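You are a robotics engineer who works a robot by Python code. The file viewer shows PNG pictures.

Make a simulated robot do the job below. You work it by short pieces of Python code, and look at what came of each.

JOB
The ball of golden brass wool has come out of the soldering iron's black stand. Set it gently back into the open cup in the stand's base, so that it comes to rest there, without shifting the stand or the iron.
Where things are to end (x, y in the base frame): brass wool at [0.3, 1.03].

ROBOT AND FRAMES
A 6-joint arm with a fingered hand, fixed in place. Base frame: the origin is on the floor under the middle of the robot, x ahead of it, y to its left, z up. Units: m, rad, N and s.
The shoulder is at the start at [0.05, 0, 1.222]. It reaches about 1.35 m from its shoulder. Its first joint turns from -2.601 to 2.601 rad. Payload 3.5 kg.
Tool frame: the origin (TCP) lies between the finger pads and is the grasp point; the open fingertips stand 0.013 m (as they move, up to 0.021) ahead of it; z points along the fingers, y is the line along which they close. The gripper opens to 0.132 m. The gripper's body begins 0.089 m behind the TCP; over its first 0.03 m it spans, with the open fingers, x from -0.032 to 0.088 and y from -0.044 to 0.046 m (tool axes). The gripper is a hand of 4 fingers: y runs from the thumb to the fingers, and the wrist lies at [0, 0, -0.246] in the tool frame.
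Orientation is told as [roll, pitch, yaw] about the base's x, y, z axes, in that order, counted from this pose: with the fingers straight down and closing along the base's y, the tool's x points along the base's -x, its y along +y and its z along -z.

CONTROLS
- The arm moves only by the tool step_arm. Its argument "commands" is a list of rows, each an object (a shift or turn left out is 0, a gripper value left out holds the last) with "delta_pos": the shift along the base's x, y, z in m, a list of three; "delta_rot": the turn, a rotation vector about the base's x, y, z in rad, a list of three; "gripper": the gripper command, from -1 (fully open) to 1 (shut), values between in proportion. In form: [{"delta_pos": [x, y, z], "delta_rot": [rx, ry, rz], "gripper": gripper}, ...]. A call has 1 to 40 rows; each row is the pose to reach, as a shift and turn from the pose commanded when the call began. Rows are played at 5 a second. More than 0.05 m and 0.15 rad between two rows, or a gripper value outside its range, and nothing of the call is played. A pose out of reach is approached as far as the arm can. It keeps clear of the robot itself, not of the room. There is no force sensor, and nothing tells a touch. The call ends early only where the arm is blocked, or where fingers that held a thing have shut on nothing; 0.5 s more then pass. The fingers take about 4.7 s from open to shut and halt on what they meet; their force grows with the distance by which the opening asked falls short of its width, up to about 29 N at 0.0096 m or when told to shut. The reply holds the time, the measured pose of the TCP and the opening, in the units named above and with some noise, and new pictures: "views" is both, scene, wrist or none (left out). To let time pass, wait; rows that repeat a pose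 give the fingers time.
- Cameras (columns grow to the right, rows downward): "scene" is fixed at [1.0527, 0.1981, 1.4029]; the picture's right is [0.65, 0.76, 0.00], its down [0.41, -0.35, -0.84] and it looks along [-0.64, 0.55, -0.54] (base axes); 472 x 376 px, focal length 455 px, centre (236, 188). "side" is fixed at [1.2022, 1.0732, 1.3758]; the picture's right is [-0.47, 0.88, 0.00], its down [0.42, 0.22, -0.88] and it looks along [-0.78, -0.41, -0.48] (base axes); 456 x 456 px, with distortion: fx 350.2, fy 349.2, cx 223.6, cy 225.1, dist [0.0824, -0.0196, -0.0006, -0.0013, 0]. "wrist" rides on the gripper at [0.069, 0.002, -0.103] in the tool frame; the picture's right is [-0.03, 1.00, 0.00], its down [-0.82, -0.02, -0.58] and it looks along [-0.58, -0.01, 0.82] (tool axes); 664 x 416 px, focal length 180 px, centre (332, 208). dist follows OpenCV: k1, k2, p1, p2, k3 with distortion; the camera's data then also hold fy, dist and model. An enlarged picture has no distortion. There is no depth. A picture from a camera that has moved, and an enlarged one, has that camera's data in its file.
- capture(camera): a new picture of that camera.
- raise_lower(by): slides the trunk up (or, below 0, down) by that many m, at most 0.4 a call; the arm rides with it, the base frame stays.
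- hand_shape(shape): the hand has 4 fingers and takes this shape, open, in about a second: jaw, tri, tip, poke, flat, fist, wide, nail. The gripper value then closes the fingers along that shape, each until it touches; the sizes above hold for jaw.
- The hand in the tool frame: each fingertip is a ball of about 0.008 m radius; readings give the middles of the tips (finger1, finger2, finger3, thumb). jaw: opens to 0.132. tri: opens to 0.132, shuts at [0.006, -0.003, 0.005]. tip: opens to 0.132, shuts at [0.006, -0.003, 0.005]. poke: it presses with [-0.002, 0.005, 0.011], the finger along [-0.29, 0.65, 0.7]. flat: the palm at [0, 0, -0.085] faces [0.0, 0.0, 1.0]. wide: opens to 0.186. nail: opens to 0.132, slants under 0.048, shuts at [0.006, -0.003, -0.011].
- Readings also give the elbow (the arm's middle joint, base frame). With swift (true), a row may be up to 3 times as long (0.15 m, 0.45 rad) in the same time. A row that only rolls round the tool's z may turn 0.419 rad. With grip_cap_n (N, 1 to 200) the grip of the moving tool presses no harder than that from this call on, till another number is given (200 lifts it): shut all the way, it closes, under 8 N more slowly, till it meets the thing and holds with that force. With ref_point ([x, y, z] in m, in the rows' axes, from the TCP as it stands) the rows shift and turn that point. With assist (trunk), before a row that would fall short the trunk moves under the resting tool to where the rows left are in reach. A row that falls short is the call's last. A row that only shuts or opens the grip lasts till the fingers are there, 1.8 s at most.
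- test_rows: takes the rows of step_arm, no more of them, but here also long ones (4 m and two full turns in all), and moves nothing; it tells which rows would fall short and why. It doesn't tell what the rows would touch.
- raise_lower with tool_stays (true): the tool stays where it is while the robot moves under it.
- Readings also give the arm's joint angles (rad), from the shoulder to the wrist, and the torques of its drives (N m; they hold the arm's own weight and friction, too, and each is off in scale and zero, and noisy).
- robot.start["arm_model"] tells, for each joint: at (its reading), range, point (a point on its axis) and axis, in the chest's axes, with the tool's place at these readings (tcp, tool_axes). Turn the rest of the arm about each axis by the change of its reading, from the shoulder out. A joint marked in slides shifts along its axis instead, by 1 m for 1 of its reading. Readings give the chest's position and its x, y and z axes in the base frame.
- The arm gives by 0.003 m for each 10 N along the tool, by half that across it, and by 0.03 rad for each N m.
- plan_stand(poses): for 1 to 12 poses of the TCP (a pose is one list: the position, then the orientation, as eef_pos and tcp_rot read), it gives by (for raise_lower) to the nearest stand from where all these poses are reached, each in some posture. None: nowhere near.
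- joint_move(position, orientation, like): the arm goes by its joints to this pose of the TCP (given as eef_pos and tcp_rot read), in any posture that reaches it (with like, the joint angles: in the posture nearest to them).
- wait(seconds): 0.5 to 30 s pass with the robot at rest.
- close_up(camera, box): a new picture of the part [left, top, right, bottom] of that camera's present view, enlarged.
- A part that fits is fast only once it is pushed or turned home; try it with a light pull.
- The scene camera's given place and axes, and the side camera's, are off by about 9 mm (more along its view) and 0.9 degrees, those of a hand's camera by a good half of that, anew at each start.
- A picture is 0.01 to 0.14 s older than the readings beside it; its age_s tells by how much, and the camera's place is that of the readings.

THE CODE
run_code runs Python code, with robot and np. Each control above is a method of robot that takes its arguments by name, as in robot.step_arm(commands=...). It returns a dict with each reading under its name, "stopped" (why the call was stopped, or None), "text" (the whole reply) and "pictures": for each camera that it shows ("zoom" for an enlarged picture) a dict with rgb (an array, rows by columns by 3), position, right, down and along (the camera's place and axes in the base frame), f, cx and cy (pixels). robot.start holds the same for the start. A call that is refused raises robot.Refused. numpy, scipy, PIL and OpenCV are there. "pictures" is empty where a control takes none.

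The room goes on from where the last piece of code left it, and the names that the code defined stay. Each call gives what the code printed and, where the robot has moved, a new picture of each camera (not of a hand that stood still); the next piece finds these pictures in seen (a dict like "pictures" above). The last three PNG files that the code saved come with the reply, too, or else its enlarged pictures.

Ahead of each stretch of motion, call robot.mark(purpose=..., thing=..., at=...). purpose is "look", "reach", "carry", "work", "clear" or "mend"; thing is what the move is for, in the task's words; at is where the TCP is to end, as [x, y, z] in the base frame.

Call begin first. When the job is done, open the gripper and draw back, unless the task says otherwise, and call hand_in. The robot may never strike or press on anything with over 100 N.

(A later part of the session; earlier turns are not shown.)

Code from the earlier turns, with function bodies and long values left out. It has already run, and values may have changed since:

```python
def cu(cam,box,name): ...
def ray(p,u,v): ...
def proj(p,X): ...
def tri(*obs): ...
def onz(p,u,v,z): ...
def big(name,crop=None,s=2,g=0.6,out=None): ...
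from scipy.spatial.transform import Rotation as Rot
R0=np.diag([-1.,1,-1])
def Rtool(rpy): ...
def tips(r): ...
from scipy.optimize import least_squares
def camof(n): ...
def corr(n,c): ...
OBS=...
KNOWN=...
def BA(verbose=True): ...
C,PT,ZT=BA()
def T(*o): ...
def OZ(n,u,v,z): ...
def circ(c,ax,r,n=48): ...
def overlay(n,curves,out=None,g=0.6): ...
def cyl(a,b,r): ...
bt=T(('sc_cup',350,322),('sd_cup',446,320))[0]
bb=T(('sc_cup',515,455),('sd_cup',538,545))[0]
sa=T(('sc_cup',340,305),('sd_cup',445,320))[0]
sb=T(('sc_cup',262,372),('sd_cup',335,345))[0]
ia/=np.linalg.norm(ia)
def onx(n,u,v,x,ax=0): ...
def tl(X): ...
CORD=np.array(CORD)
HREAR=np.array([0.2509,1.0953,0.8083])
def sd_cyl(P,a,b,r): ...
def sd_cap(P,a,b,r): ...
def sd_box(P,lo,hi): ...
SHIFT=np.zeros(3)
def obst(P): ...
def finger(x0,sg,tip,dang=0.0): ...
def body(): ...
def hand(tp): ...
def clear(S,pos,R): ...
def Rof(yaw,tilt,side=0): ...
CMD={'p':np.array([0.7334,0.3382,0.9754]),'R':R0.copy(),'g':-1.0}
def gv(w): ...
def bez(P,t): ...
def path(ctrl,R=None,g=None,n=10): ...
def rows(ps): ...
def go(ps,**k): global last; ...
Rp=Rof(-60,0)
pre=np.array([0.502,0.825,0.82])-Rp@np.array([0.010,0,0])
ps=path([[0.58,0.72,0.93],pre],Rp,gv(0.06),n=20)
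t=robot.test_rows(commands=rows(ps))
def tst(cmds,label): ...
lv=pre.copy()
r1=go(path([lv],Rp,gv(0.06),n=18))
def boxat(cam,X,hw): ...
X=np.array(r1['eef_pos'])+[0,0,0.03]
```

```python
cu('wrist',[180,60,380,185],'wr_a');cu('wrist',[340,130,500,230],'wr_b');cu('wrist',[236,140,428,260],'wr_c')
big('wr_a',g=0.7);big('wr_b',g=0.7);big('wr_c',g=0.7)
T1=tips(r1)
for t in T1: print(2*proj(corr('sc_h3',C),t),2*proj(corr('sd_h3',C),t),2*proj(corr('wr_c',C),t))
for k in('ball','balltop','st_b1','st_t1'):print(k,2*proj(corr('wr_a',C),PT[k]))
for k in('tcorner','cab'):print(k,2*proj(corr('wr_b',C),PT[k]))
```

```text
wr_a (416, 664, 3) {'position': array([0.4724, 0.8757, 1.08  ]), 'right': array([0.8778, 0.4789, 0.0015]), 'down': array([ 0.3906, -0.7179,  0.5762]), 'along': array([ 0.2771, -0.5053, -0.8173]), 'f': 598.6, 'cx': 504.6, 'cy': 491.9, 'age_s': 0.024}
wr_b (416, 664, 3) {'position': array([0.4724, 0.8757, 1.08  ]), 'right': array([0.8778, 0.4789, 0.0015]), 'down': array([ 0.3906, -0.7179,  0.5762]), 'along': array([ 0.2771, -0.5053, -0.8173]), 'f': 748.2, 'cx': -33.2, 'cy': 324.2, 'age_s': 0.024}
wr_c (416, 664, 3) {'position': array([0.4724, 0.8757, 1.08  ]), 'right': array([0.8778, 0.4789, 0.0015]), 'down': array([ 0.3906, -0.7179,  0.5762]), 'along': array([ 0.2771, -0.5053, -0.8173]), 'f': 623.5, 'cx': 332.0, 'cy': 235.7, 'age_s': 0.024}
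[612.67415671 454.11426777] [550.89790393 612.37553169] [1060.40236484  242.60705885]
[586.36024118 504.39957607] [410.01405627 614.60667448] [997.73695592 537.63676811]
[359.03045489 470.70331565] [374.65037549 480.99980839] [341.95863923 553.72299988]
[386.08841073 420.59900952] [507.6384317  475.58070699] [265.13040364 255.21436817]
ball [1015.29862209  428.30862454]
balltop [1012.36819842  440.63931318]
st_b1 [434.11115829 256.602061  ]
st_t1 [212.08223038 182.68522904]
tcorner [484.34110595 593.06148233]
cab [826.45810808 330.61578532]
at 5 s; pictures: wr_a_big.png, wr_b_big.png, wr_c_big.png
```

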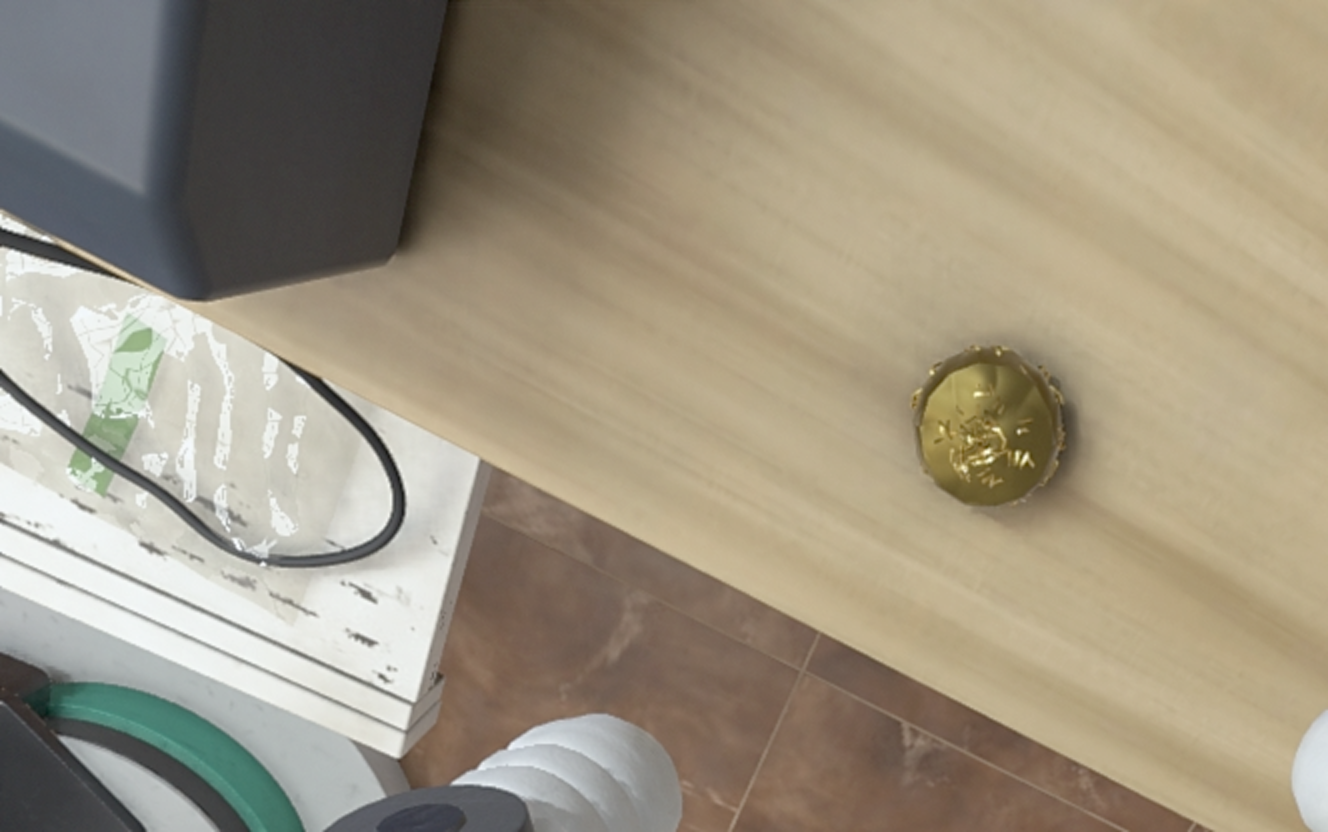

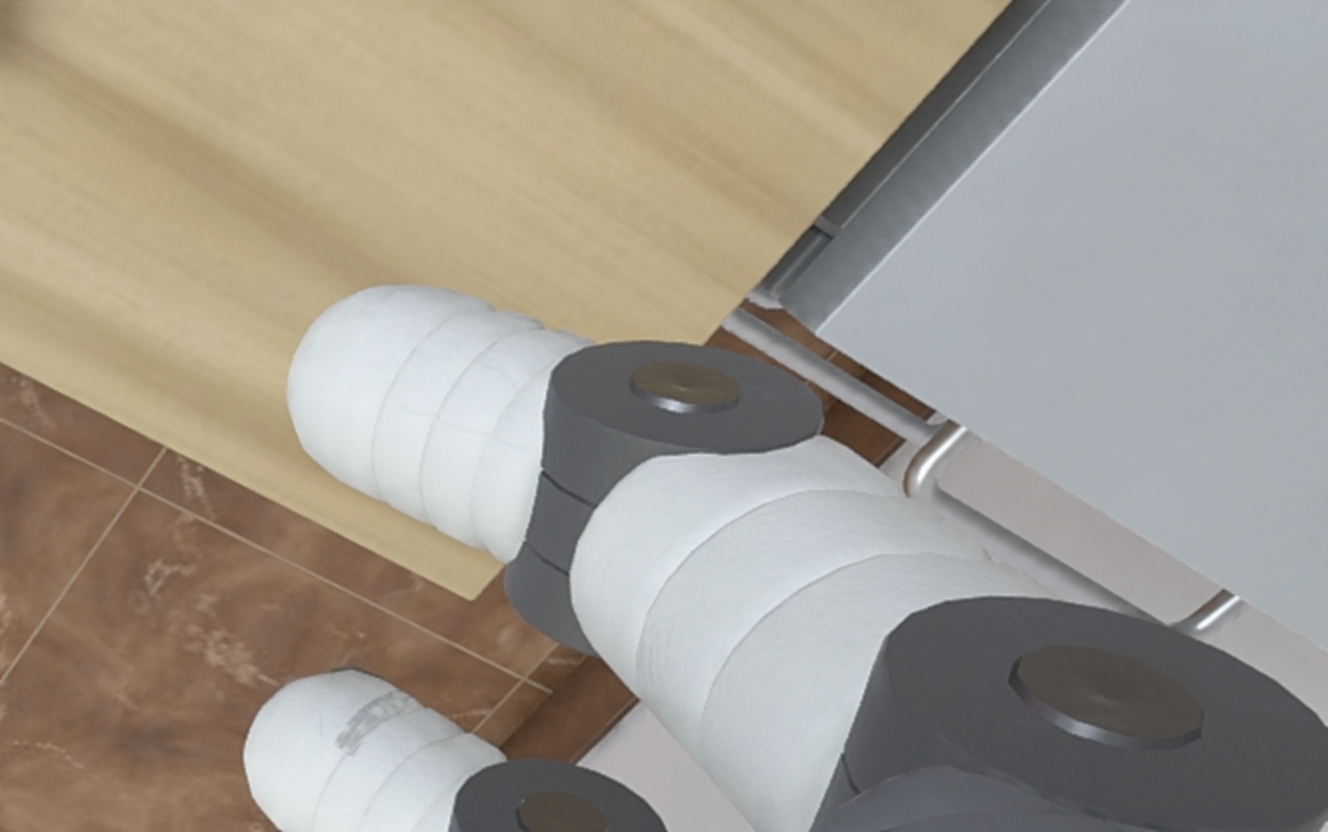

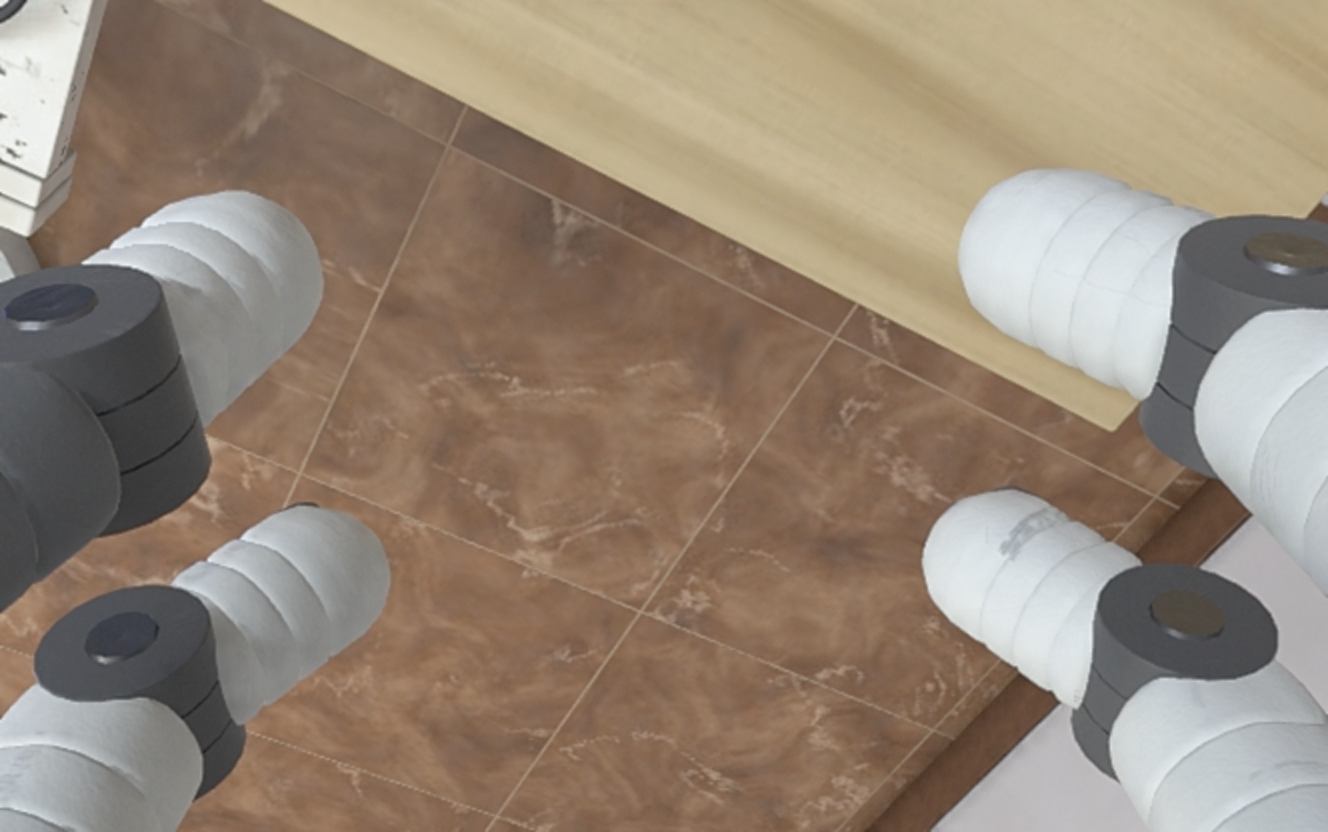

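```python
KNOWN+=[(T1[1],'sc_h3',600,515),(T1[2],'sc_h3',369,479),(T1[2],'sd_h3',378,497),(T1[3],'sd_h3',512,491),(T1[1],'sd_h3',414,632),(T1[0],'sd_h3',557,629),
 (T1[0],'wr_c',1048,254),(T1[1],'wr_c',997,563),(T1[2],'wr_c',316,577),(T1[3],'wr_c',233,276)]
OBS['ball'].append(('wr_a',988,427));OBS['balltop'].append(('wr_a',984,441));OBS['st_b1'].append(('wr_a',396,258));OBS['st_t1'].append(('wr_a',168,198))
OBS['tcorner'].append(('wr_b',472,602));OBS['cab'].append(('wr_b',815,332))
PTold=PT
C,PT,ZT=BA()
P1=np.array(r1['eef_pos']);RT1=Rtool(r1['tcp_rot'])
def ontool(n,u,v,x,P=P1,RT=RT1):
    o,d=ray(corr(n,C),u/2,v/2);o=(o-P)@RT;d=d@RT;return (o+d*(x-o[0])/d[0]).round(4)
for nm,u,v,x in [('f3 pip',311,334,-.028),('f3 dip',326,433,-.0273),('f3 tip',369,479,-.018),('f2 pip',666,382,-.028),('f2 dip',641,480,-.0273),('f2 tip',600,515,-.018),('th dip',377,376,.008)]:print(nm,ontool('sc_h3',u,v,x))
```

```text
cost 19.646066828687772 table 0.7527056081683238 0.0012749188731533364
[[ 0.0035  0.0083  0.0042  0.0087 -0.0148  0.0038]
 [ 0.0018 -0.0034 -0.0005 -0.0103 -0.0075 -0.003 ]
 [ 0.0017 -0.002   0.0022 -0.0004 -0.0002  0.0002]]
tcorner [0.6999 0.7559 0.752 ] [0.0009 0.0008 0.001 ]
tcornerb [0.7002 0.7562 0.7277] [0.0011 0.0009 0.0013]
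cab [0.7205 0.8518 0.7519] [0.001  0.0008 0.0011]
st_b1 [0.3601 0.7891 0.753 ] [0.0014 0.0009 0.0013]
st_b2 [0.3582 0.9207 0.7527] [0.0017 0.0011 0.0014]
st_t1 [0.3587 0.8055 0.8476] [0.0014 0.0008 0.0012]
st_t2 [0.3574 0.9194 0.8468] [0.0016 0.001  0.0013]
st_t3 [0.2222 0.9183 0.8468] [0.0021 0.0012 0.0015]
st_t4 [0.2255 0.804  0.8479] [0.002  0.0011 0.0016]
btn [0.0609 0.901  0.7757] [0.003  0.0015 0.0021]
b_b1 [0.3395 0.9971 0.7527] [0.0018 0.0012 0.0014]
b_b2 [0.3378 1.1329 0.7518] [0.002  0.0015 0.0016]
b_t1 [0.3329 1.0053 0.7898] [0.0019 0.0012 0.0015]
b_t2 [0.3335 1.126  0.7908] [0.0021 0.0015 0.0017]
blk1 [0.2681 1.0795 0.7916] [0.0022 0.0015 0.0017]
blk2 [0.2675 1.1013 0.7915] [0.0022 0.0015 0.0017]
pin [0.2517 1.0111 0.7947] [0.0022 0.0013 0.0017]
ironend [0.3883 1.0335 0.9147] [0.0016 0.0011 0.0012]
mouth [0.3    1.0689 0.8552] [0.002  0.0013 0.0015]
probe [0.1514 1.1451 0.7828] [0.0028 0.0019 0.002 ]
tube [0.0973 1.0007 0.7714] [0.0029 0.0016 0.0021]
ball [0.4974 0.8238 0.7588] [0.001  0.0008 0.0011]
balltop [0.497  0.8231 0.7729] [0.001  0.0007 0.0011]
boxb [0.4496 1.1998 0.7542] [0.0018 0.0016 0.0016]
boxt [0.4508 1.1989 0.7878] [0.0019 0.0015 0.0017]
yfan [-0.3269  1.1118  0.7828] [0.0059 0.0028 0.0032]
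rfan [-0.2289  1.1222  0.7727] [0.0052 0.0026 0.003 ]
{('b_b2', 'sc_stand'): [0.2, -1.1], (3, 'sd_hand'): [-1.4, -0.4]}
f3 pip [-0.028  -0.0554 -0.0466]
f3 dip [-0.0273 -0.0498 -0.013 ]
f3 tip [-0.018  -0.0377  0.0059]
f2 pip [-0.028   0.0548 -0.0472]
f2 dip [-0.0273  0.0501 -0.0132]
f2 tip [-0.018   0.0371  0.0059]
th dip [ 0.008  -0.0432 -0.0178]
at 5 s; pictures: none, as the robot has not moved
```

```python
def fitcyl(a0,b0,r0,rimA,rimB,sil):
    def res(x):
        a,b,r=x[:3],x[3:6],x[6];u=(b-a)/np.linalg.norm(b-a);out=[]
        for c,obs in((a,rimA),(b,rimB)):
            P=circ(c,u,r,720)
            for n,uu,vv in obs:
                o,d=ray(corr(n,C),uu/2,vv/2);out.append(np.linalg.norm(np.cross(P-o,d),axis=1).min())
        for n,uu,vv in sil:
            o,d=ray(corr(n,C),uu/2,vv/2);nn=np.cross(d,u);nn/=np.linalg.norm(nn);out.append(abs((o-a)@nn)-r)
        return np.r_[np.array(out)/0.0004,(x-np.r_[a0,b0,r0])/0.01]
    s=least_squares(res,np.r_[a0,b0,r0],diff_step=1e-4,x_scale=0.001);print(s.x.round(4),s.cost);return s.x[:3],s.x[3:6],s.x[6]
sh=PT['pin']-PTold['pin']
S_,D_='sc_cup','sd_cup'
BLK=fitcyl(bt+sh,bb+sh,0.0135,[(S_,398,223),(S_,412,240),(S_,385,305),(S_,338,364),(S_,328,264),(D_,338,350),(D_,440,313),(D_,553,285)],
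  [(S_,572,365),(S_,560,420),(S_,512,483),(D_,437,571),(D_,540,532),(D_,646,516)],[(S_,450,258),(S_,540,330),(D_,575,335),(D_,630,470),(D_,345,400)])
SIL=fitcyl(sa+sh,sb+sh,0.0135,[(S_,279,228),(S_,325,268),(S_,366,315),(D_,415,216),(D_,382,270),(D_,384,320),(D_,470,245),(D_,497,288)],
  [(S_,195,306),(S_,250,368),(S_,318,434),(D_,278,300),(D_,305,245),(D_,295,385),(D_,340,433)],[(S_,236,266),(D_,360,229)])
MOUTH=PT['mouth'].copy();IEND=PT['ironend'].copy()
HOL=fitcyl(MOUTH,HREAR+sh,0.0175,[(S_,665,20),(S_,700,120),(S_,790,158),(S_,870,130),(S_,897,80),(D_,624,300),(D_,670,375),(D_,770,408),(D_,880,360),(D_,770,128),(D_,880,175)],
  [(S_,495,130),(S_,520,205),(S_,600,252),(S_,520,45),('sd_stand',678,370),('sd_stand',650,418),('sd_stand',662,325)],[(S_,560,10),(S_,720,200),('sd_stand',625,290),('sd_stand',555,403)])
CORD2=CORD+(PT['ironend']-PTold['ironend'])
zr=T(('sc_cup',572,676),('sd_cup',92,668))[0][2];print('rim z',zr,'floor',PT['b_t1'][2],PT['b_t2'][2],PT['blk1'][2])
for uv in [(108,660),(130,678),(560,783),(580,772),(662,450),(640,432),(218,345),(300,720),(620,610),(160,505),(140,505)]: print(uv,OZ('sd_cup',*uv,zr))
cv_=cyl(*BLK)+cyl(*SIL)+cyl(*HOL)+cyl(MOUTH,IEND-ia*0.012,0.0075)
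overlay('sc_cup',cv_);overlay('sd_cup',cv_);overlay('sd_stand',cv_)
```

```text
[0.2573 1.0326 0.8109 0.2726 1.0495 0.7916 0.0143] 1.7249139217634497
[0.2579 1.0328 0.8126 0.2542 1.0214 0.8035 0.0129] 1.07119608164066
[0.3014 1.0679 0.8559 0.2526 1.0882 0.8178 0.0165] 20.220703009792793
rim z 0.7935 floor 0.7897890610532041 0.7907549571938337 0.7916069526347053
(108, 660) [0.3249 1.0074 0.7935]
(130, 678) [0.3274 1.0105 0.7935]
(560, 783) [0.3249 1.06   0.7935]
(580, 772) [0.3215 1.0618 0.7935]
(662, 450) [0.2451 1.0608 0.7935]
(640, 432) [0.2422 1.0578 0.7935]
(218, 345) [0.247  1.0065 0.7935]
(300, 720) [0.3265 1.0303 0.7935]
(620, 610) [0.2843 1.0612 0.7935]
(160, 505) [0.2879 1.0067 0.7935]
(140, 505) [0.289  1.0045 0.7935]
at 5 s; pictures: sc_cup_ov.png, sd_cup_ov.png, sd_stand_ov.png
```

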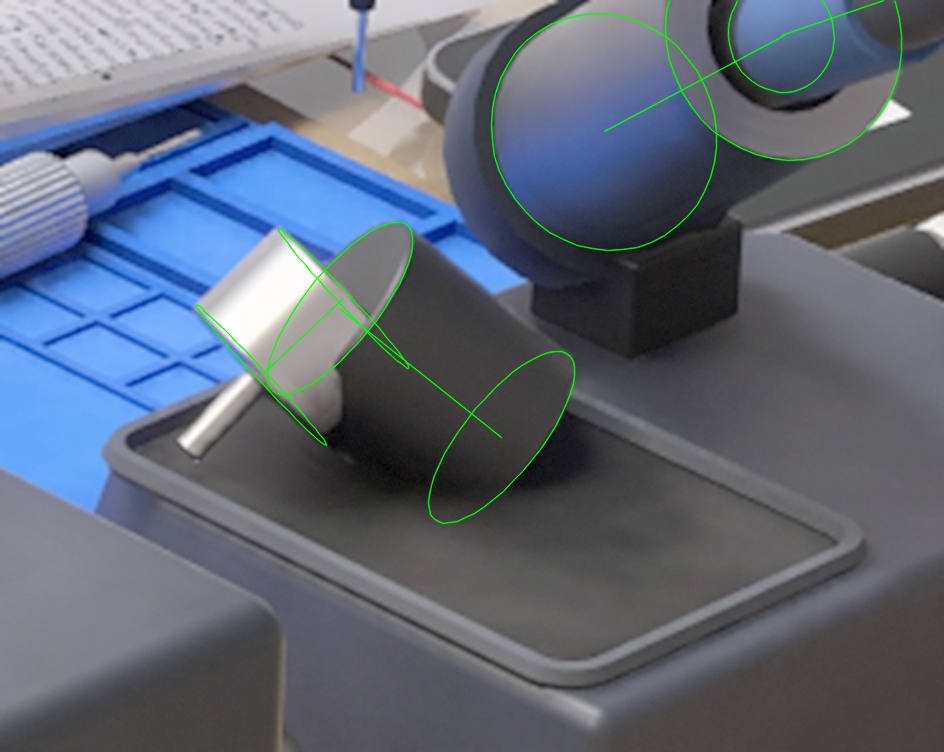

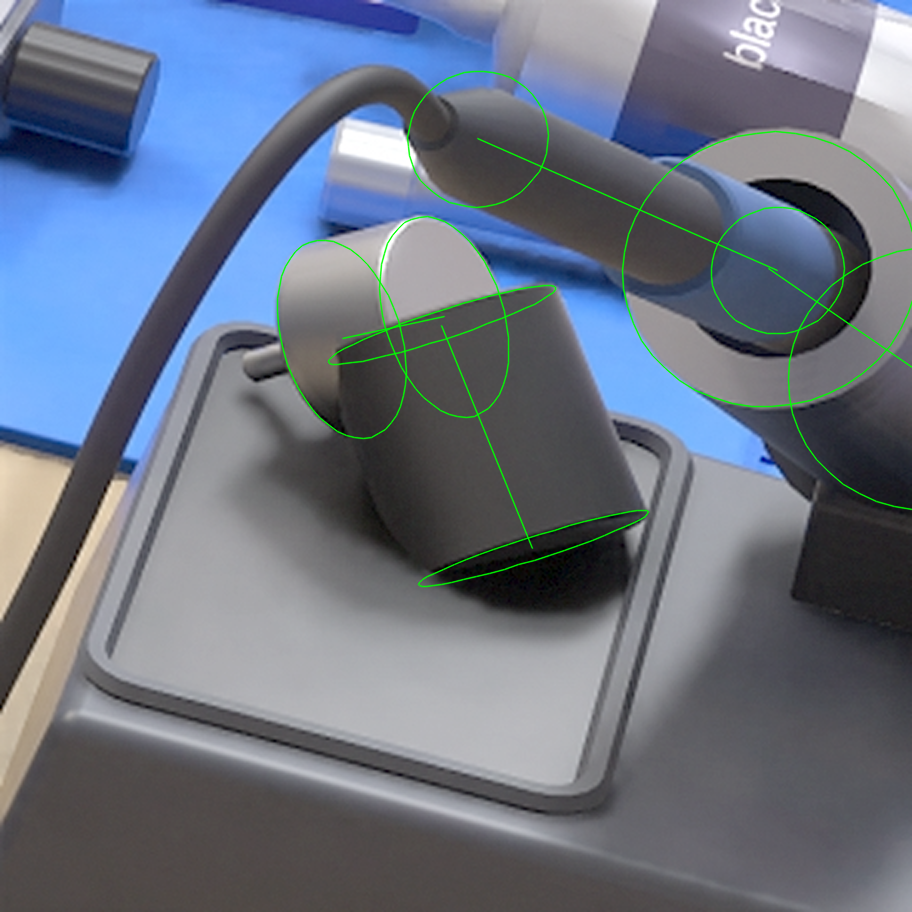

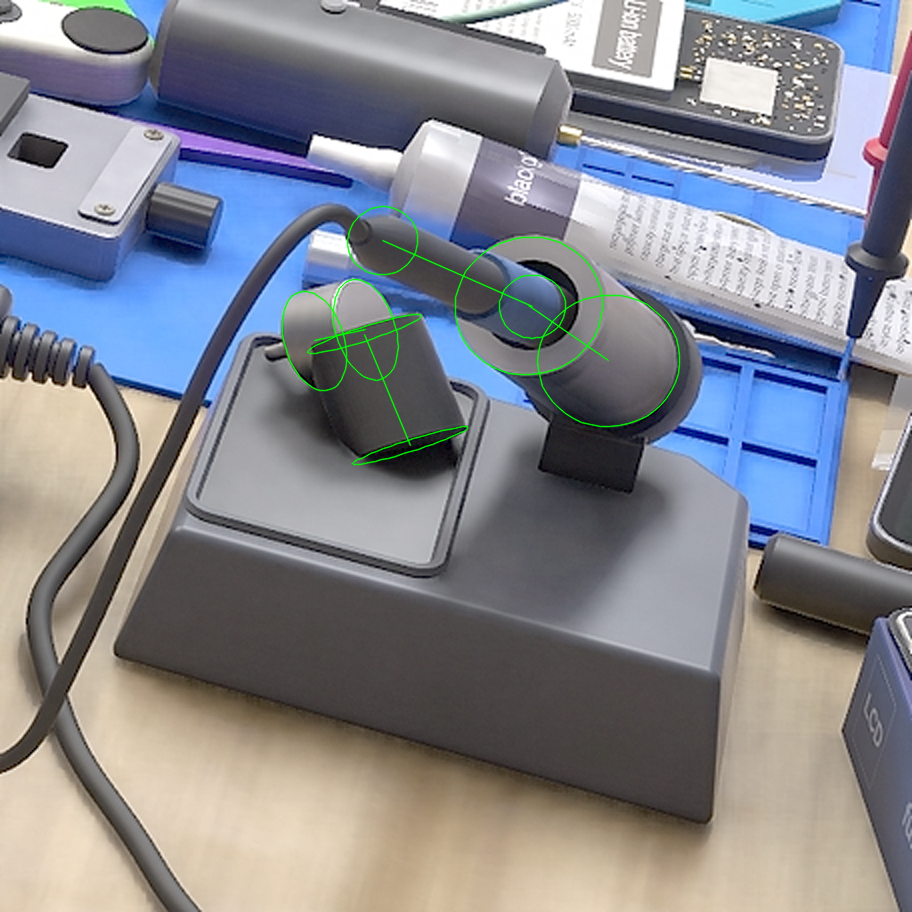

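```python
RIM=np.array([[.2415,1.0055],[.3275,1.0058],[.3265,1.063],[.2415,1.062],[.2415,1.0055]]);RIM=np.c_[RIM,np.full(5,0.792)]
def obst(P):
    P=P-SHIFT
    return {'black':sd_cyl(P,*BLK),'silver':sd_cyl(P,*SIL),'holder':sd_cyl(P,HOL[0],HOL[1]+(HOL[1]-HOL[0])*0.2,0.0175),
     'iron':sd_cap(P,MOUTH,IEND,0.0078),'cord':np.min([sd_cap(P,CORD2[i],CORD2[i+1],0.0025) for i in range(len(CORD2)-1)],0),
     'stand':np.min([sd_box(P,[0.234,1.002,0.7],[0.335,1.13,0.7908])]+[sd_cap(P,RIM[i],RIM[i+1],0.0016) for i in range(4)],0),
     'station':sd_box(P,[0.222,0.787,0.7],[0.360,0.921,0.848]),
     'plug':np.minimum(sd_box(P,[0.295,0.92,0.7],[0.335,0.948,0.80]),sd_box(P,[0.305,0.92,0.7],[0.325,0.98,0.795])),
     'table':P[:,2]-0.752,'probe':sd_cap(P,np.array([0.151,1.145,0.77]),np.array([0.151,1.145,1.2]),0.008),
     'box':sd_box(P,[0.26,1.15,0.7],[0.46,1.3,0.798])}
print('plug',OZ('sd_stn',715,478,0.80),OZ('sd_stn',800,490,0.80),OZ('sd_stn',745,416,0.80),onx('sd_stn',712,478,0.921,1),onx('sd_stn',742,416,0.921,1))
def finger2(x0,sg,ty,thumb=False,sl=0.61):
    tip=np.array([ty,0.005]);b=np.array([0.032,-0.086])
    if thumb: dip=tip+0.024*np.array([np.sin(sl*0.55),-np.cos(sl*0.55)]);L1,L2=0.044,0.032
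    else: dip=tip+0.0225*np.array([np.sin(sl),-np.cos(sl)]);L1,L2=0.045,0.0342
    v=dip-b;D=min(np.linalg.norm(v),L1+L2-1e-4);u=v/np.linalg.norm(v)
    a=(L1**2-L2**2+D*D)/(2*D);k=np.sqrt(max(L1**2-a*a,0));pip=b+a*u+k*np.array([u[1],-u[0]])
    S=[]
    for A,B,r0,r1 in[(b,pip,.0115,.0115),(pip,dip,.011,.010),(dip,tip,.0098,.0082)]:
        for t in np.linspace(0,1,6):
            q=A+(B-A)*t;S.append([x0,sg*q[0],q[1],r0+(r1-r0)*t])
    return S
def body():
    S=[]
    for x in(-.023,0,.023):
        for y in np.linspace(-.034,.034,5):
            for z,k in((-.098,1),(-.112,0.95),(-.126,0.85)):S.append([x,y*k,z,.013])
    for z in(-.108,-.119,-.131):S.append([-.046,0,z,.009])
    S+=[[.076,0,-.118,.019],[.05,0,-.12,.01],[.07,0,-.14,.008],[0,0,-.155,.038],[0,0,-.19,.045],[0,0,-.246,.055]]
    return S
def hand2(wp,wm,sl=0.61): return np.array(body()+finger2(.018,1,wp,sl=sl)+finger2(.018,-1,wp,True,sl)+finger2(-.018,1,wm,sl=sl)+finger2(-.018,-1,wm,sl=sl))
G=np.array([0.304,1.029,0.8025])
for sl in(0.65,):
  H={'pair+':(hand2(.029,.029,sl),np.array([.018,0,.005])),'pair-':(hand2(.029,.029,sl),np.array([-.018,0,.005])),'cage':(hand2(.024,.024,sl),np.array([0,0,.005]))}
  for nm,(S,g) in H.items():
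    print(nm,sl)
    for tilt in range(-60,61,10):
        best=[]
        for yaw in range(-180,180,5):
            for side in((-10,0,10) if nm!='cage' else (-40,-30,-20,-10,0,10,20,30,40)):
                R=Rof(yaw,tilt,side);c=clear(S,G-R@g,R);st=c.pop('stand')
                k=min(c,key=c.get);best.append((c[k],yaw,side,k,st))
        best.sort(reverse=True);print(' ',tilt,best[0],[b for b in best if b[2]==0][0])
```

```text
plug [0.2951 0.9262 0.8   ] [0.2903 0.947  0.8   ] [0.2616 0.9257 0.8   ] [0.26814344 0.921      0.78252343] [0.23657944 0.921      0.78431311]
pair+ 0.65
  -60 (0.0025, 125, 10, 'holder', -0.0016) (-0.0007, 135, 0, 'holder', 0.0009)
  -50 (0.0049, 120, 10, 'black', -0.0025) (0.0013, 130, 0, 'holder', 0.0007)
  -40 (-0.0009, -40, -10, 'holder', -0.0029) (-0.0062, 125, 0, 'iron', 0.0007)
  -30 (-0.0024, 100, 10, 'iron', -0.0021) (-0.0048, 105, 0, 'iron', 0.0019)
  -20 (-0.0049, -30, -10, 'holder', -0.0012) (-0.0081, -65, 0, 'iron', 0.0012)
  -10 (-0.0052, -20, -10, 'holder', -0.0015) (-0.0097, 110, 0, 'iron', 0.0016)
  0 (-0.005, -70, 10, 'silver', -0.0015) (-0.0054, -75, 0, 'iron', 0.0019)
  10 (0.0011, -60, 10, 'iron', -0.0015) (-0.0002, -65, 0, 'iron', 0.0012)
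  20 (0.0024, -60, 0, 'plug', 0.0009) (0.0024, -60, 0, 'plug', 0.0009)
  30 (0.0048, -65, -10, 'silver', -0.0034) (0.0043, -60, 0, 'plug', 0.0009)
  40 (0.0026, -60, -10, 'plug', -0.0031) (-0.0019, -55, 0, 'station', 0.0004)
  50 (0.0049, 10, -10, 'iron', -0.0252) (0.0016, 25, 0, 'black', -0.0241)
  60 (0.0022, 15, -10, 'black', -0.0302) (-0.0009, 30, 0, 'black', -0.0277)
pair- 0.65
  -60 (0.0071, -175, 10, 'black', -0.0281) (0.0066, -165, 0, 'black', -0.0277)
  -50 (0.0027, -165, 10, 'black', -0.0273) (-0.0009, -150, 0, 'black', -0.0241)
  -40 (0.0026, 120, 10, 'plug', -0.0031) (-0.0019, 125, 0, 'station', 0.0004)
  -30 (0.0048, 115, 10, 'silver', -0.0034) (0.0019, 120, 0, 'station', 0.0009)
  -20 (0.0024, 120, 0, 'plug', 0.0009) (0.0024, 120, 0, 'plug', 0.0009)
  -10 (-0.0004, 115, 0, 'silver', 0.0012) (-0.0004, 115, 0, 'silver', 0.0012)
  0 (-0.0064, 115, -10, 'iron', -0.0015) (-0.007, 105, 0, 'silver', 0.0019)
  10 (-0.0052, 160, 10, 'holder', -0.0015) (-0.0097, -70, 0, 'iron', 0.0016)
  20 (-0.0049, 150, 10, 'holder', -0.0012) (-0.0081, 115, 0, 'iron', 0.0012)
  30 (-0.0024, -80, -10, 'iron', -0.0021) (-0.0048, -75, 0, 'iron', 0.0019)
  40 (0.0015, -75, -10, 'silver', -0.0021) (-0.001, -70, 0, 'black', 0.0016)
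  50 (0.0049, -60, -10, 'black', -0.0025) (0.0017, -55, 0, 'black', 0.0007)
  60 (0.0025, -55, -10, 'holder', -0.0016) (-0.0007, -45, 0, 'holder', 0.0009)
cage 0.65
  -60 (0.0069, 160, 30, 'black', -0.0181) (-0.0047, 140, 0, 'plug', -0.0121)
  -50 (0.008, 110, 30, 'cord', -0.018) (0.0019, 135, 0, 'plug', -0.0103)
  -40 (0.0055, 95, 40, 'cord', -0.0199) (0.0003, 135, 0, 'black', -0.0081)
  -30 (-0.0004, 105, 20, 'iron', -0.0126) (-0.0035, 130, 0, 'black', -0.0055)
  -20 (0.0038, 75, 30, 'iron', -0.0139) (-0.0047, 85, 0, 'black', -0.0053)
  -10 (0.0043, -10, -40, 'iron', -0.0148) (-0.0063, 80, 0, 'silver', -0.0023)
  0 (0.0002, 170, 30, 'iron', -0.0085) (-0.0084, 75, 0, 'silver', 0.0007)
  10 (0.0043, 170, 40, 'iron', -0.0148) (-0.0063, -100, 0, 'silver', -0.0023)
  20 (0.0037, 170, 40, 'silver', -0.0172) (-0.0046, -95, 0, 'black', -0.0053)
  30 (0.0033, -85, -30, 'iron', -0.0159) (-0.0035, -50, 0, 'black', -0.0055)
  40 (0.003, -85, -30, 'iron', -0.0173) (0.0003, -45, 0, 'black', -0.0081)
  50 (0.0061, -60, -20, 'black', -0.0156) (0.0019, -45, 0, 'plug', -0.0103)
  60 (0.0067, -20, -30, 'iron', -0.0181) (-0.0047, -40, 0, 'plug', -0.0121)
at 5 s; pictures: none, as the robot has not moved
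```

```python
_ob=obst
def obst(P):
    d=_ob(P);d['plug']=np.minimum(sd_box(P-SHIFT,[0.23,0.92,0.7],[0.28,0.985,0.788]),sd_box(P-SHIFT,[0.23,0.92,0.7],[0.45,1.0,0.765]));return d
def ballpts(Rb):
    P=np.vstack([circ([0,0,-0.0105],[0,0,1],0.016,13),circ([0,0,-0.006],[0,0,1],0.019,13),circ([0,0,0.004],[0,0,1],0.016,13),[[0,0,0.011]]])
    return P@Rb.T
gp=np.array([.018,0,.005]);S=hand2(.030,.030,0.68)
out=[]
for tilt in(15,20,24,28,32,36):
    best=[]
    for yaw in range(-75,-34,5):
        for side in(-5,0,5,10):
            R=Rof(yaw,tilt,side);B=ballpts(R@R0.T);z=0.791-B[:,2].min()
            for gx,gy in((0.305,1.027),):
                Gp=np.array([gx,gy,z]);c=clear(S,Gp-R@gp,R);st=c.pop('stand');k=min(c,key=c.get)
                best.append((c[k],yaw,side,round(z,4),st,{k:v for k,v in c.items() if v<0.015}))
    best.sort(key=lambda b:-b[0]);print(tilt,best[0],'\n   ',[b for b in best if b[2]==0][0])
```

```text
15 (0.0045, -60, 5, np.float64(0.8054), 0.0031, {'black': 0.0073, 'silver': 0.0045, 'iron': 0.0046, 'plug': 0.0077}) 
    (0.0034, -65, 0, np.float64(0.8053), 0.0045, {'black': 0.0052, 'silver': 0.0034, 'iron': 0.0058, 'plug': 0.0066})
20 (0.0062, -55, 5, np.float64(0.8063), 0.003, {'black': 0.0097, 'silver': 0.0069, 'iron': 0.0062, 'plug': 0.0095}) 
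    (0.0056, -60, 0, np.float64(0.8063), 0.0051, {'black': 0.0077, 'silver': 0.0056, 'iron': 0.0075, 'plug': 0.0084})
24 (0.0083, -50, 10, np.float64(0.8074), 0.0016, {'black': 0.0113, 'silver': 0.0083, 'iron': 0.0083, 'plug': 0.0087}) 
    (0.0078, -55, 0, np.float64(0.8071), 0.0053, {'black': 0.0102, 'silver': 0.0078, 'iron': 0.0081, 'plug': 0.0107})
28 (0.0091, -45, 10, np.float64(0.8079), 0.0018, {'black': 0.0134, 'silver': 0.0103, 'iron': 0.0091, 'station': 0.0128, 'plug': 0.0112}) 
    (0.0079, -55, 0, np.float64(0.8078), 0.0046, {'black': 0.0101, 'silver': 0.0079, 'iron': 0.0118, 'plug': 0.0095})
32 (0.0112, -45, 5, np.float64(0.8083), 0.0043, {'black': 0.0141, 'silver': 0.0112, 'iron': 0.0116, 'station': 0.0135, 'plug': 0.0133}) 
    (0.0103, -50, 0, np.float64(0.8084), 0.0044, {'black': 0.0127, 'silver': 0.0103, 'iron': 0.0106, 'plug': 0.0121})
36 (0.0104, -50, 0, np.float64(0.8089), 0.0035, {'black': 0.0126, 'silver': 0.0104, 'iron': 0.0149, 'station': 0.0106, 'plug': 0.0108}) 
    (0.0104, -50, 0, np.float64(0.8089), 0.0035, {'black': 0.0126, 'silver': 0.0104, 'iron': 0.0149, 'station': 0.0106, 'plug': 0.0108})
at 5 s; pictures: none, as the robot has not moved
```

```python
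robot.mark(purpose='reach',thing='brass wool',at=[0.506,0.808,0.769])
def lift(by):
    global last
    last=robot.raise_lower(by=float(by));CMD['p']=CMD['p']+[0,0,by];print(last['text'],'\nstopped',last['stopped'],'cmd',CMD['p'].round(4));return last
r2=lift(-0.207)
T2=tips(r2);print(T2.round(4))
X=np.array([0.5,0.82,0.77])
cu('scene',boxat('scene',X,42),'sc_g');cu('side',boxat('side',X,30),'sd_g');cu('wrist',[236,125,428,245],'wr_g')
big('sc_g',g=0.8);big('sd_g',g=0.8);big('wr_g',g=0.8)
```

```text
time: 7.8
eef_pos: [0.5075, 0.816, 0.77]
tcp_rot: [0.002, 0.002, -1.046]
opening: 0.0594
shape: tip
fingertips: [[0.0176, 0.0377, 0.0047], [-0.0183, 0.0363, 0.005], [-0.0172, -0.0382, 0.0054], [0.0179, -0.0379, 0.0049]]
joint angles: [-1.059, 0.0, 0.218, 0.237, 0.002, -1.569, 0.534]
joint torques: [0.12, 0.12, 0.09, 0.18, 0.02, -0.01, 0.0]
elbow: [0.4559, 0.7306, 1.0145]
trunk travel left (down, up): [-0.68, 0.29]
chest position: [-0.0004, 0.0004, 1.0168]
chest axes: [[1.0, 0.0, 0.0], [0.0, 1.0, 0.0], [0.0, 0.0, 1.0]] 
stopped None cmd [0.507  0.8163 0.7684]
[[0.5313 0.8501 0.7654]
 [0.5481 0.8184 0.765 ]
 [0.4831 0.782  0.7645]
 [0.4657 0.8125 0.7651]]
sc_g (376, 472, 3) {'position': array([1.0527, 0.1981, 1.4029]), 'right': array([0.6488, 0.761 , 0.    ]), 'down': array([ 0.4083, -0.3481, -0.8439]), 'along': array([-0.6422,  0.5475, -0.5365]), 'f': 2552.8, 'cx': -44.6, 'cy': -39.3, 'age_s': 0.049}
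sd_g (456, 456, 3) {'position': array([1.2022, 1.0732, 1.3758]), 'right': array([-0.4662,  0.8847,  0.    ]), 'down': array([ 0.4209,  0.2218, -0.8796]), 'along': array([-0.7781, -0.4101, -0.4758]), 'f': 2670.1, 'cx': -63.8, 'cy': -288.5, 'age_s': 0.02}
wr_g (416, 664, 3) {'position': array([0.4744, 0.8765, 0.8728]), 'right': array([8.777e-01, 4.792e-01, 1.000e-04]), 'down': array([ 0.3919, -0.7178,  0.5755]), 'along': array([ 0.2758, -0.505 , -0.8178]), 'f': 623.5, 'cx': 332.0, 'cy': 287.5, 'age_s': 0.025}
at 8 s; pictures: scene, wrist, side, sc_g_big.png, sd_g_big.png, wr_g_big.png
```

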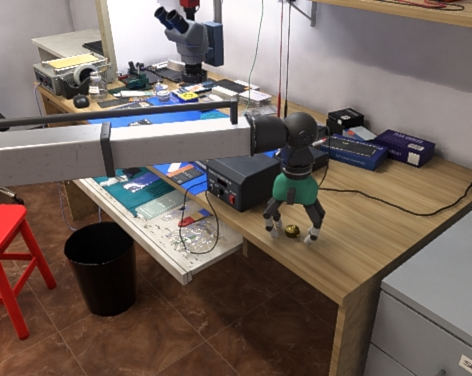

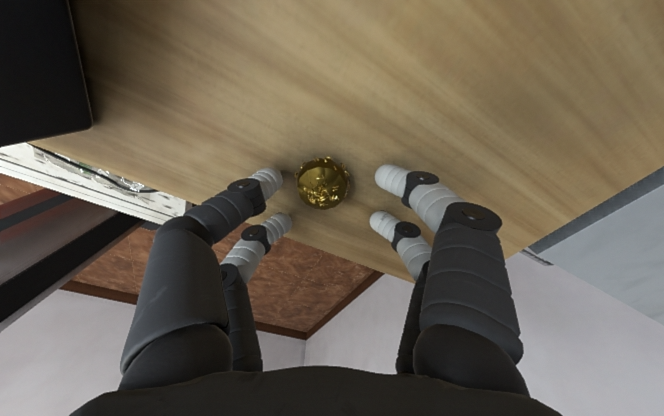

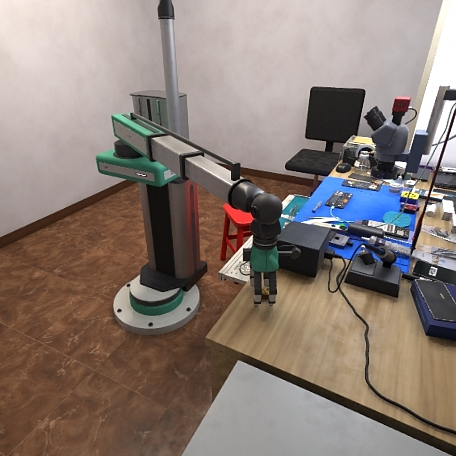

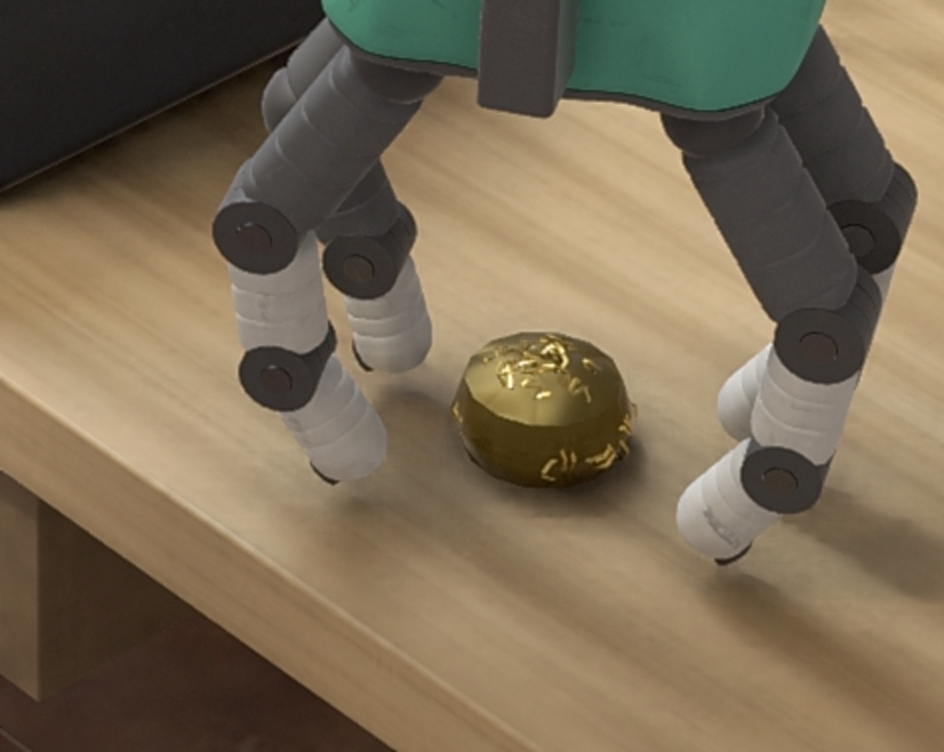

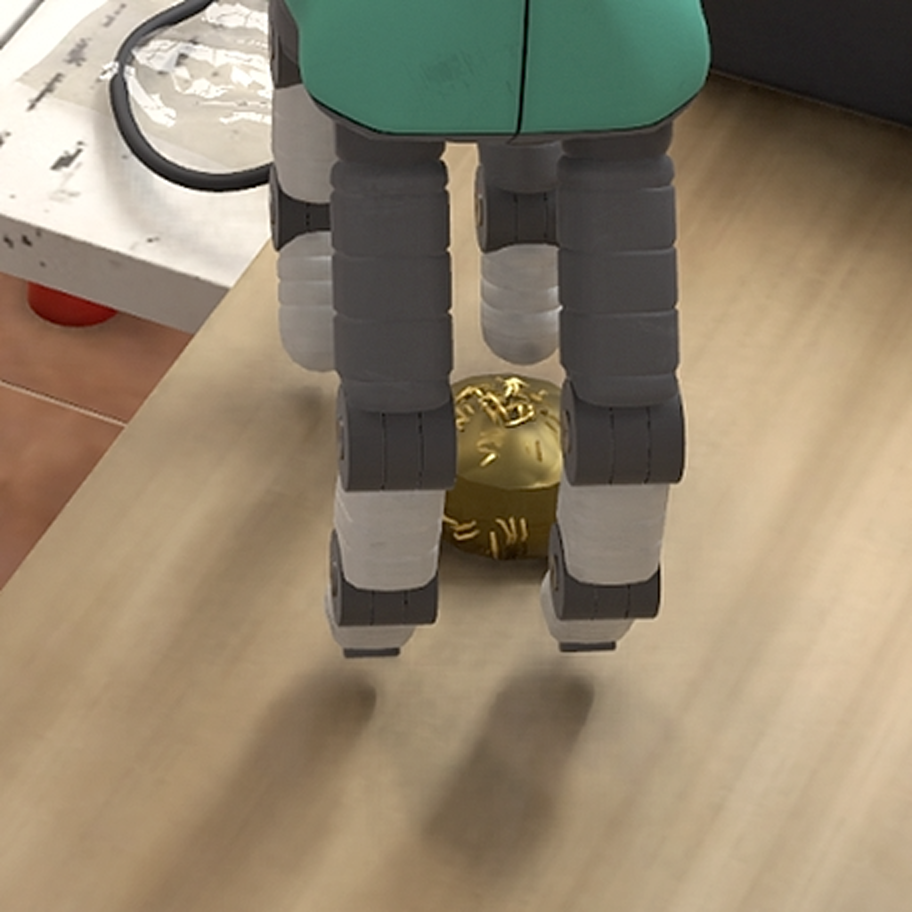

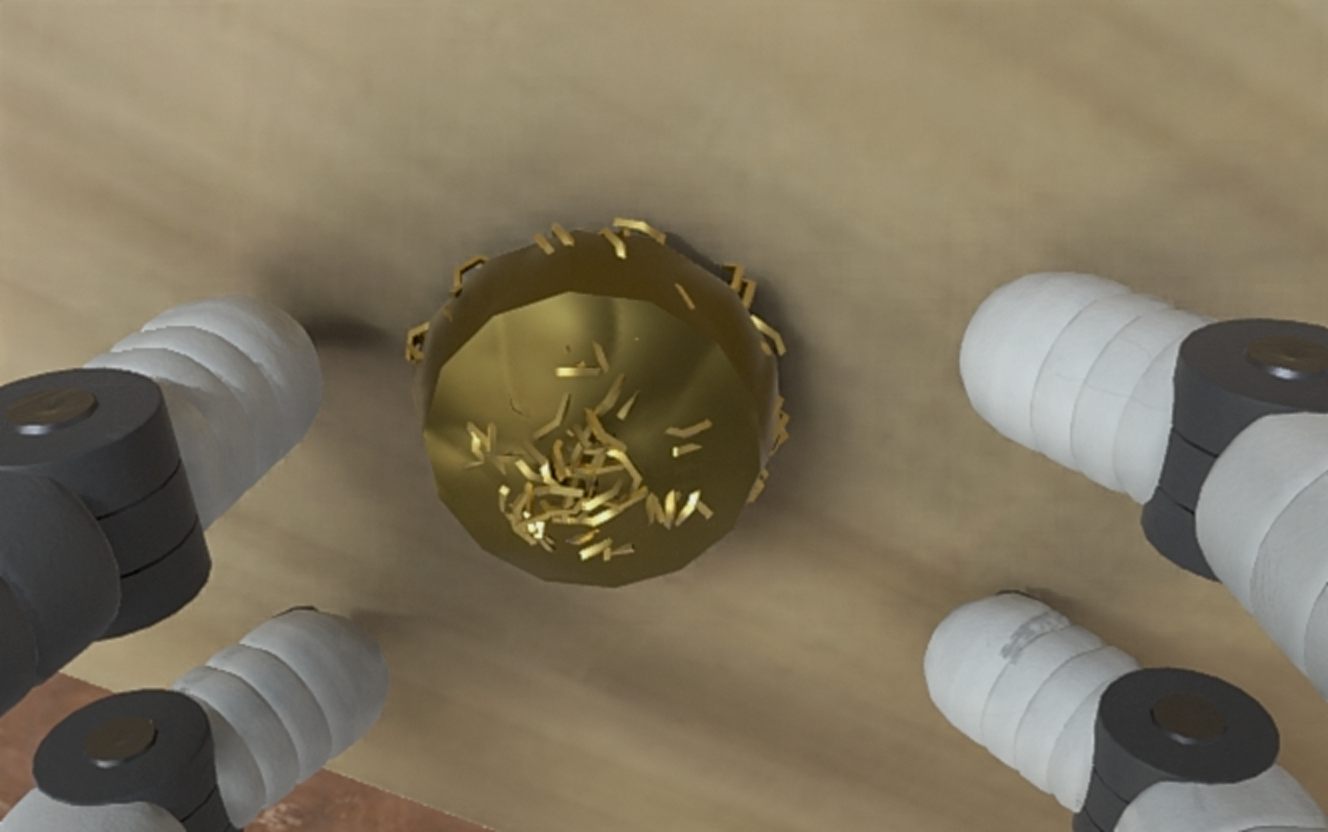

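```python
KNOWN+=[(T2[1],'sc_g',716,519),(T2[2],'sc_g',346,441),(T2[3],'sc_g',393,335),(T2[3],'sd_g',526,322),(T2[2],'sd_g',323,328)]
OBS['balltop'].append(('wr_g',590,478))
PT1=PT;C1=C.copy()
C,PT,ZT=BA(False);print(ZT,{k:(PT[k]-PT1[k]).round(4) for k in('ball','b_t1','mouth','tcorner')},PT['balltop'],PT['tcorner'])
ring=[('wr_g',*q) for q in[(425,428),(440,370),(495,316),(570,293),(650,303),(718,343),(755,395),(757,470),(735,525),(680,570),(615,587),(545,580),(480,548),(437,490)]]+[('sc_g',*q) for q in[(466,385),(490,412),(535,425),(585,418),(618,395),(624,378),(612,358),(575,338),(525,333)]]+[('sd_g',*q) for q in[(460,478),(497,490),(545,488)]]
def res(x):
    out=[]
    for n,u,v in ring:
        o,d=ray(corr(n,C),u/2,v/2);q=o+d*(x[2]-o[2])/d[2];out.append(np.hypot(*(q[:2]-x[:2]))-x[3])
    return np.array(out)
s=least_squares(res,[0.497,0.823,0.766,0.016]);print(s.x.round(4),np.abs(s.fun).max());BALL=s.x.copy()
print('pair mid',(T2[0]+T2[3])/2)
print(((BALL[:3]-np.array(r2['eef_pos']))@Rtool(r2['tcp_rot'])).round(4))
```

```text
0.753003687880726 {'ball': array([-0.0002, -0.0001,  0.0002]), 'b_t1': array([-0.    , -0.0003,  0.0004]), 'mouth': array([ 0.    , -0.0003,  0.0003]), 'tcorner': array([-0.0002, -0.0001,  0.0001])} [0.49694094 0.82317813 0.77304138] [0.69967267 0.75586074 0.75218387]
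[0.4976 0.8234 0.7672 0.0159] 0.0010764595716924712
pair mid [0.49852357 0.8313243  0.76523532]
[ 0.0114 -0.0049  0.0028]
at 8 s; pictures: none, as the robot has not moved
```

```python
robot.mark(purpose='reach',thing='brass wool',at=[0.5065,0.808,0.768])
lift(-0.002)
tgt=CMD['p']+[-0.0007,-0.0082,0]
ps=path([tgt],None,gv(0.044),n=4)
ps+=[(tgt,CMD['R'],gv(w)) for w in(0.039,0.034,0.028)]
r3=go(ps,grip_cap_n=8)
T3=tips(r3);print(T3.round(4))
cu('scene',boxat('scene',X,42),'sc_g2');cu('wrist',[236,125,428,245],'wr_g2')
big('sc_g2',g=0.8);big('wr_g2',g=0.8)
```

```text
time: 8.4
eef_pos: [0.5073, 0.8154, 0.7668]
tcp_rot: [0.002, 0.002, -1.046]
opening: 0.0594
shape: tip
fingertips: [[0.0176, 0.0377, 0.0047], [-0.0183, 0.0363, 0.005], [-0.0172, -0.0382, 0.0054], [0.0179, -0.0379, 0.0049]]
joint angles: [-1.059, 0.0, 0.218, 0.237, 0.002, -1.569, 0.534]
joint torques: [0.23, 0.09, -0.33, -0.12, 0.03, -0.02, 0.0]
elbow: [0.4595, 0.7285, 1.0117]
trunk travel left (down, up): [-0.678, 0.292]
chest position: [0.0001, -0.0019, 1.0133]
chest axes: [[1.0, 0.0, 0.0], [0.0, 1.0, 0.0], [0.0, 0.0, 1.0]] 
stopped None cmd [0.507  0.8163 0.7664]
time: 10.4
eef_pos: [0.5061, 0.8082, 0.7673]
tcp_rot: [0.002, 0.002, -1.046]
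opening: 0.0319
shape: tip
fingertips: [[0.0183, 0.0232, 0.0045], [-0.0179, 0.0112, 0.0011], [-0.0175, -0.0122, 0.0009], [0.018, -0.0258, 0.0059]]
joint angles: [-1.056, 0.0, 0.213, 0.234, 0.002, -1.569, 0.531]
joint torques: [0.01, 0.09, 0.16, 0.28, 0.03, 0.0, 0.01]
elbow: [0.4557, 0.7176, 1.0182]
joints allow a turn about the tool's z of: [2.443, -3.491]
trunk travel left (down, up): [-0.678, 0.292]
chest position: [0.0001, -0.0019, 1.0134]
chest axes: [[1.0, 0.0, 0.0], [0.0, 1.0, 0.0], [0.0, 0.0, 1.0]] 
stopped None cmd [0.5063 0.8081 0.7664]
[[0.517  0.8357 0.7629]
 [0.5248 0.7983 0.7662]
 [0.5043 0.7869 0.7663]
 [0.4748 0.8109 0.7614]]
sc_g2 (376, 472, 3) {'position': array([1.0527, 0.1981, 1.4029]), 'right': array([0.6488, 0.761 , 0.    ]), 'down': array([ 0.4083, -0.3481, -0.8439]), 'along': array([-0.6422,  0.5475, -0.5365]), 'f': 2552.8, 'cx': -44.6, 'cy': -39.3, 'age_s': 0.023}
wr_g2 (416, 664, 3) {'position': array([0.4729, 0.8674, 0.8706]), 'right': array([ 8.781e-01,  4.786e-01, -1.000e-04]), 'down': array([ 0.3915, -0.7183,  0.5752]), 'along': array([ 0.2752, -0.5051, -0.818 ]), 'f': 623.5, 'cx': 332.0, 'cy': 287.5, 'age_s': 0.032}
at 10 s; pictures: scene, wrist, side, wr_g2.png, sc_g2_big.png, wr_g2_big.png
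```

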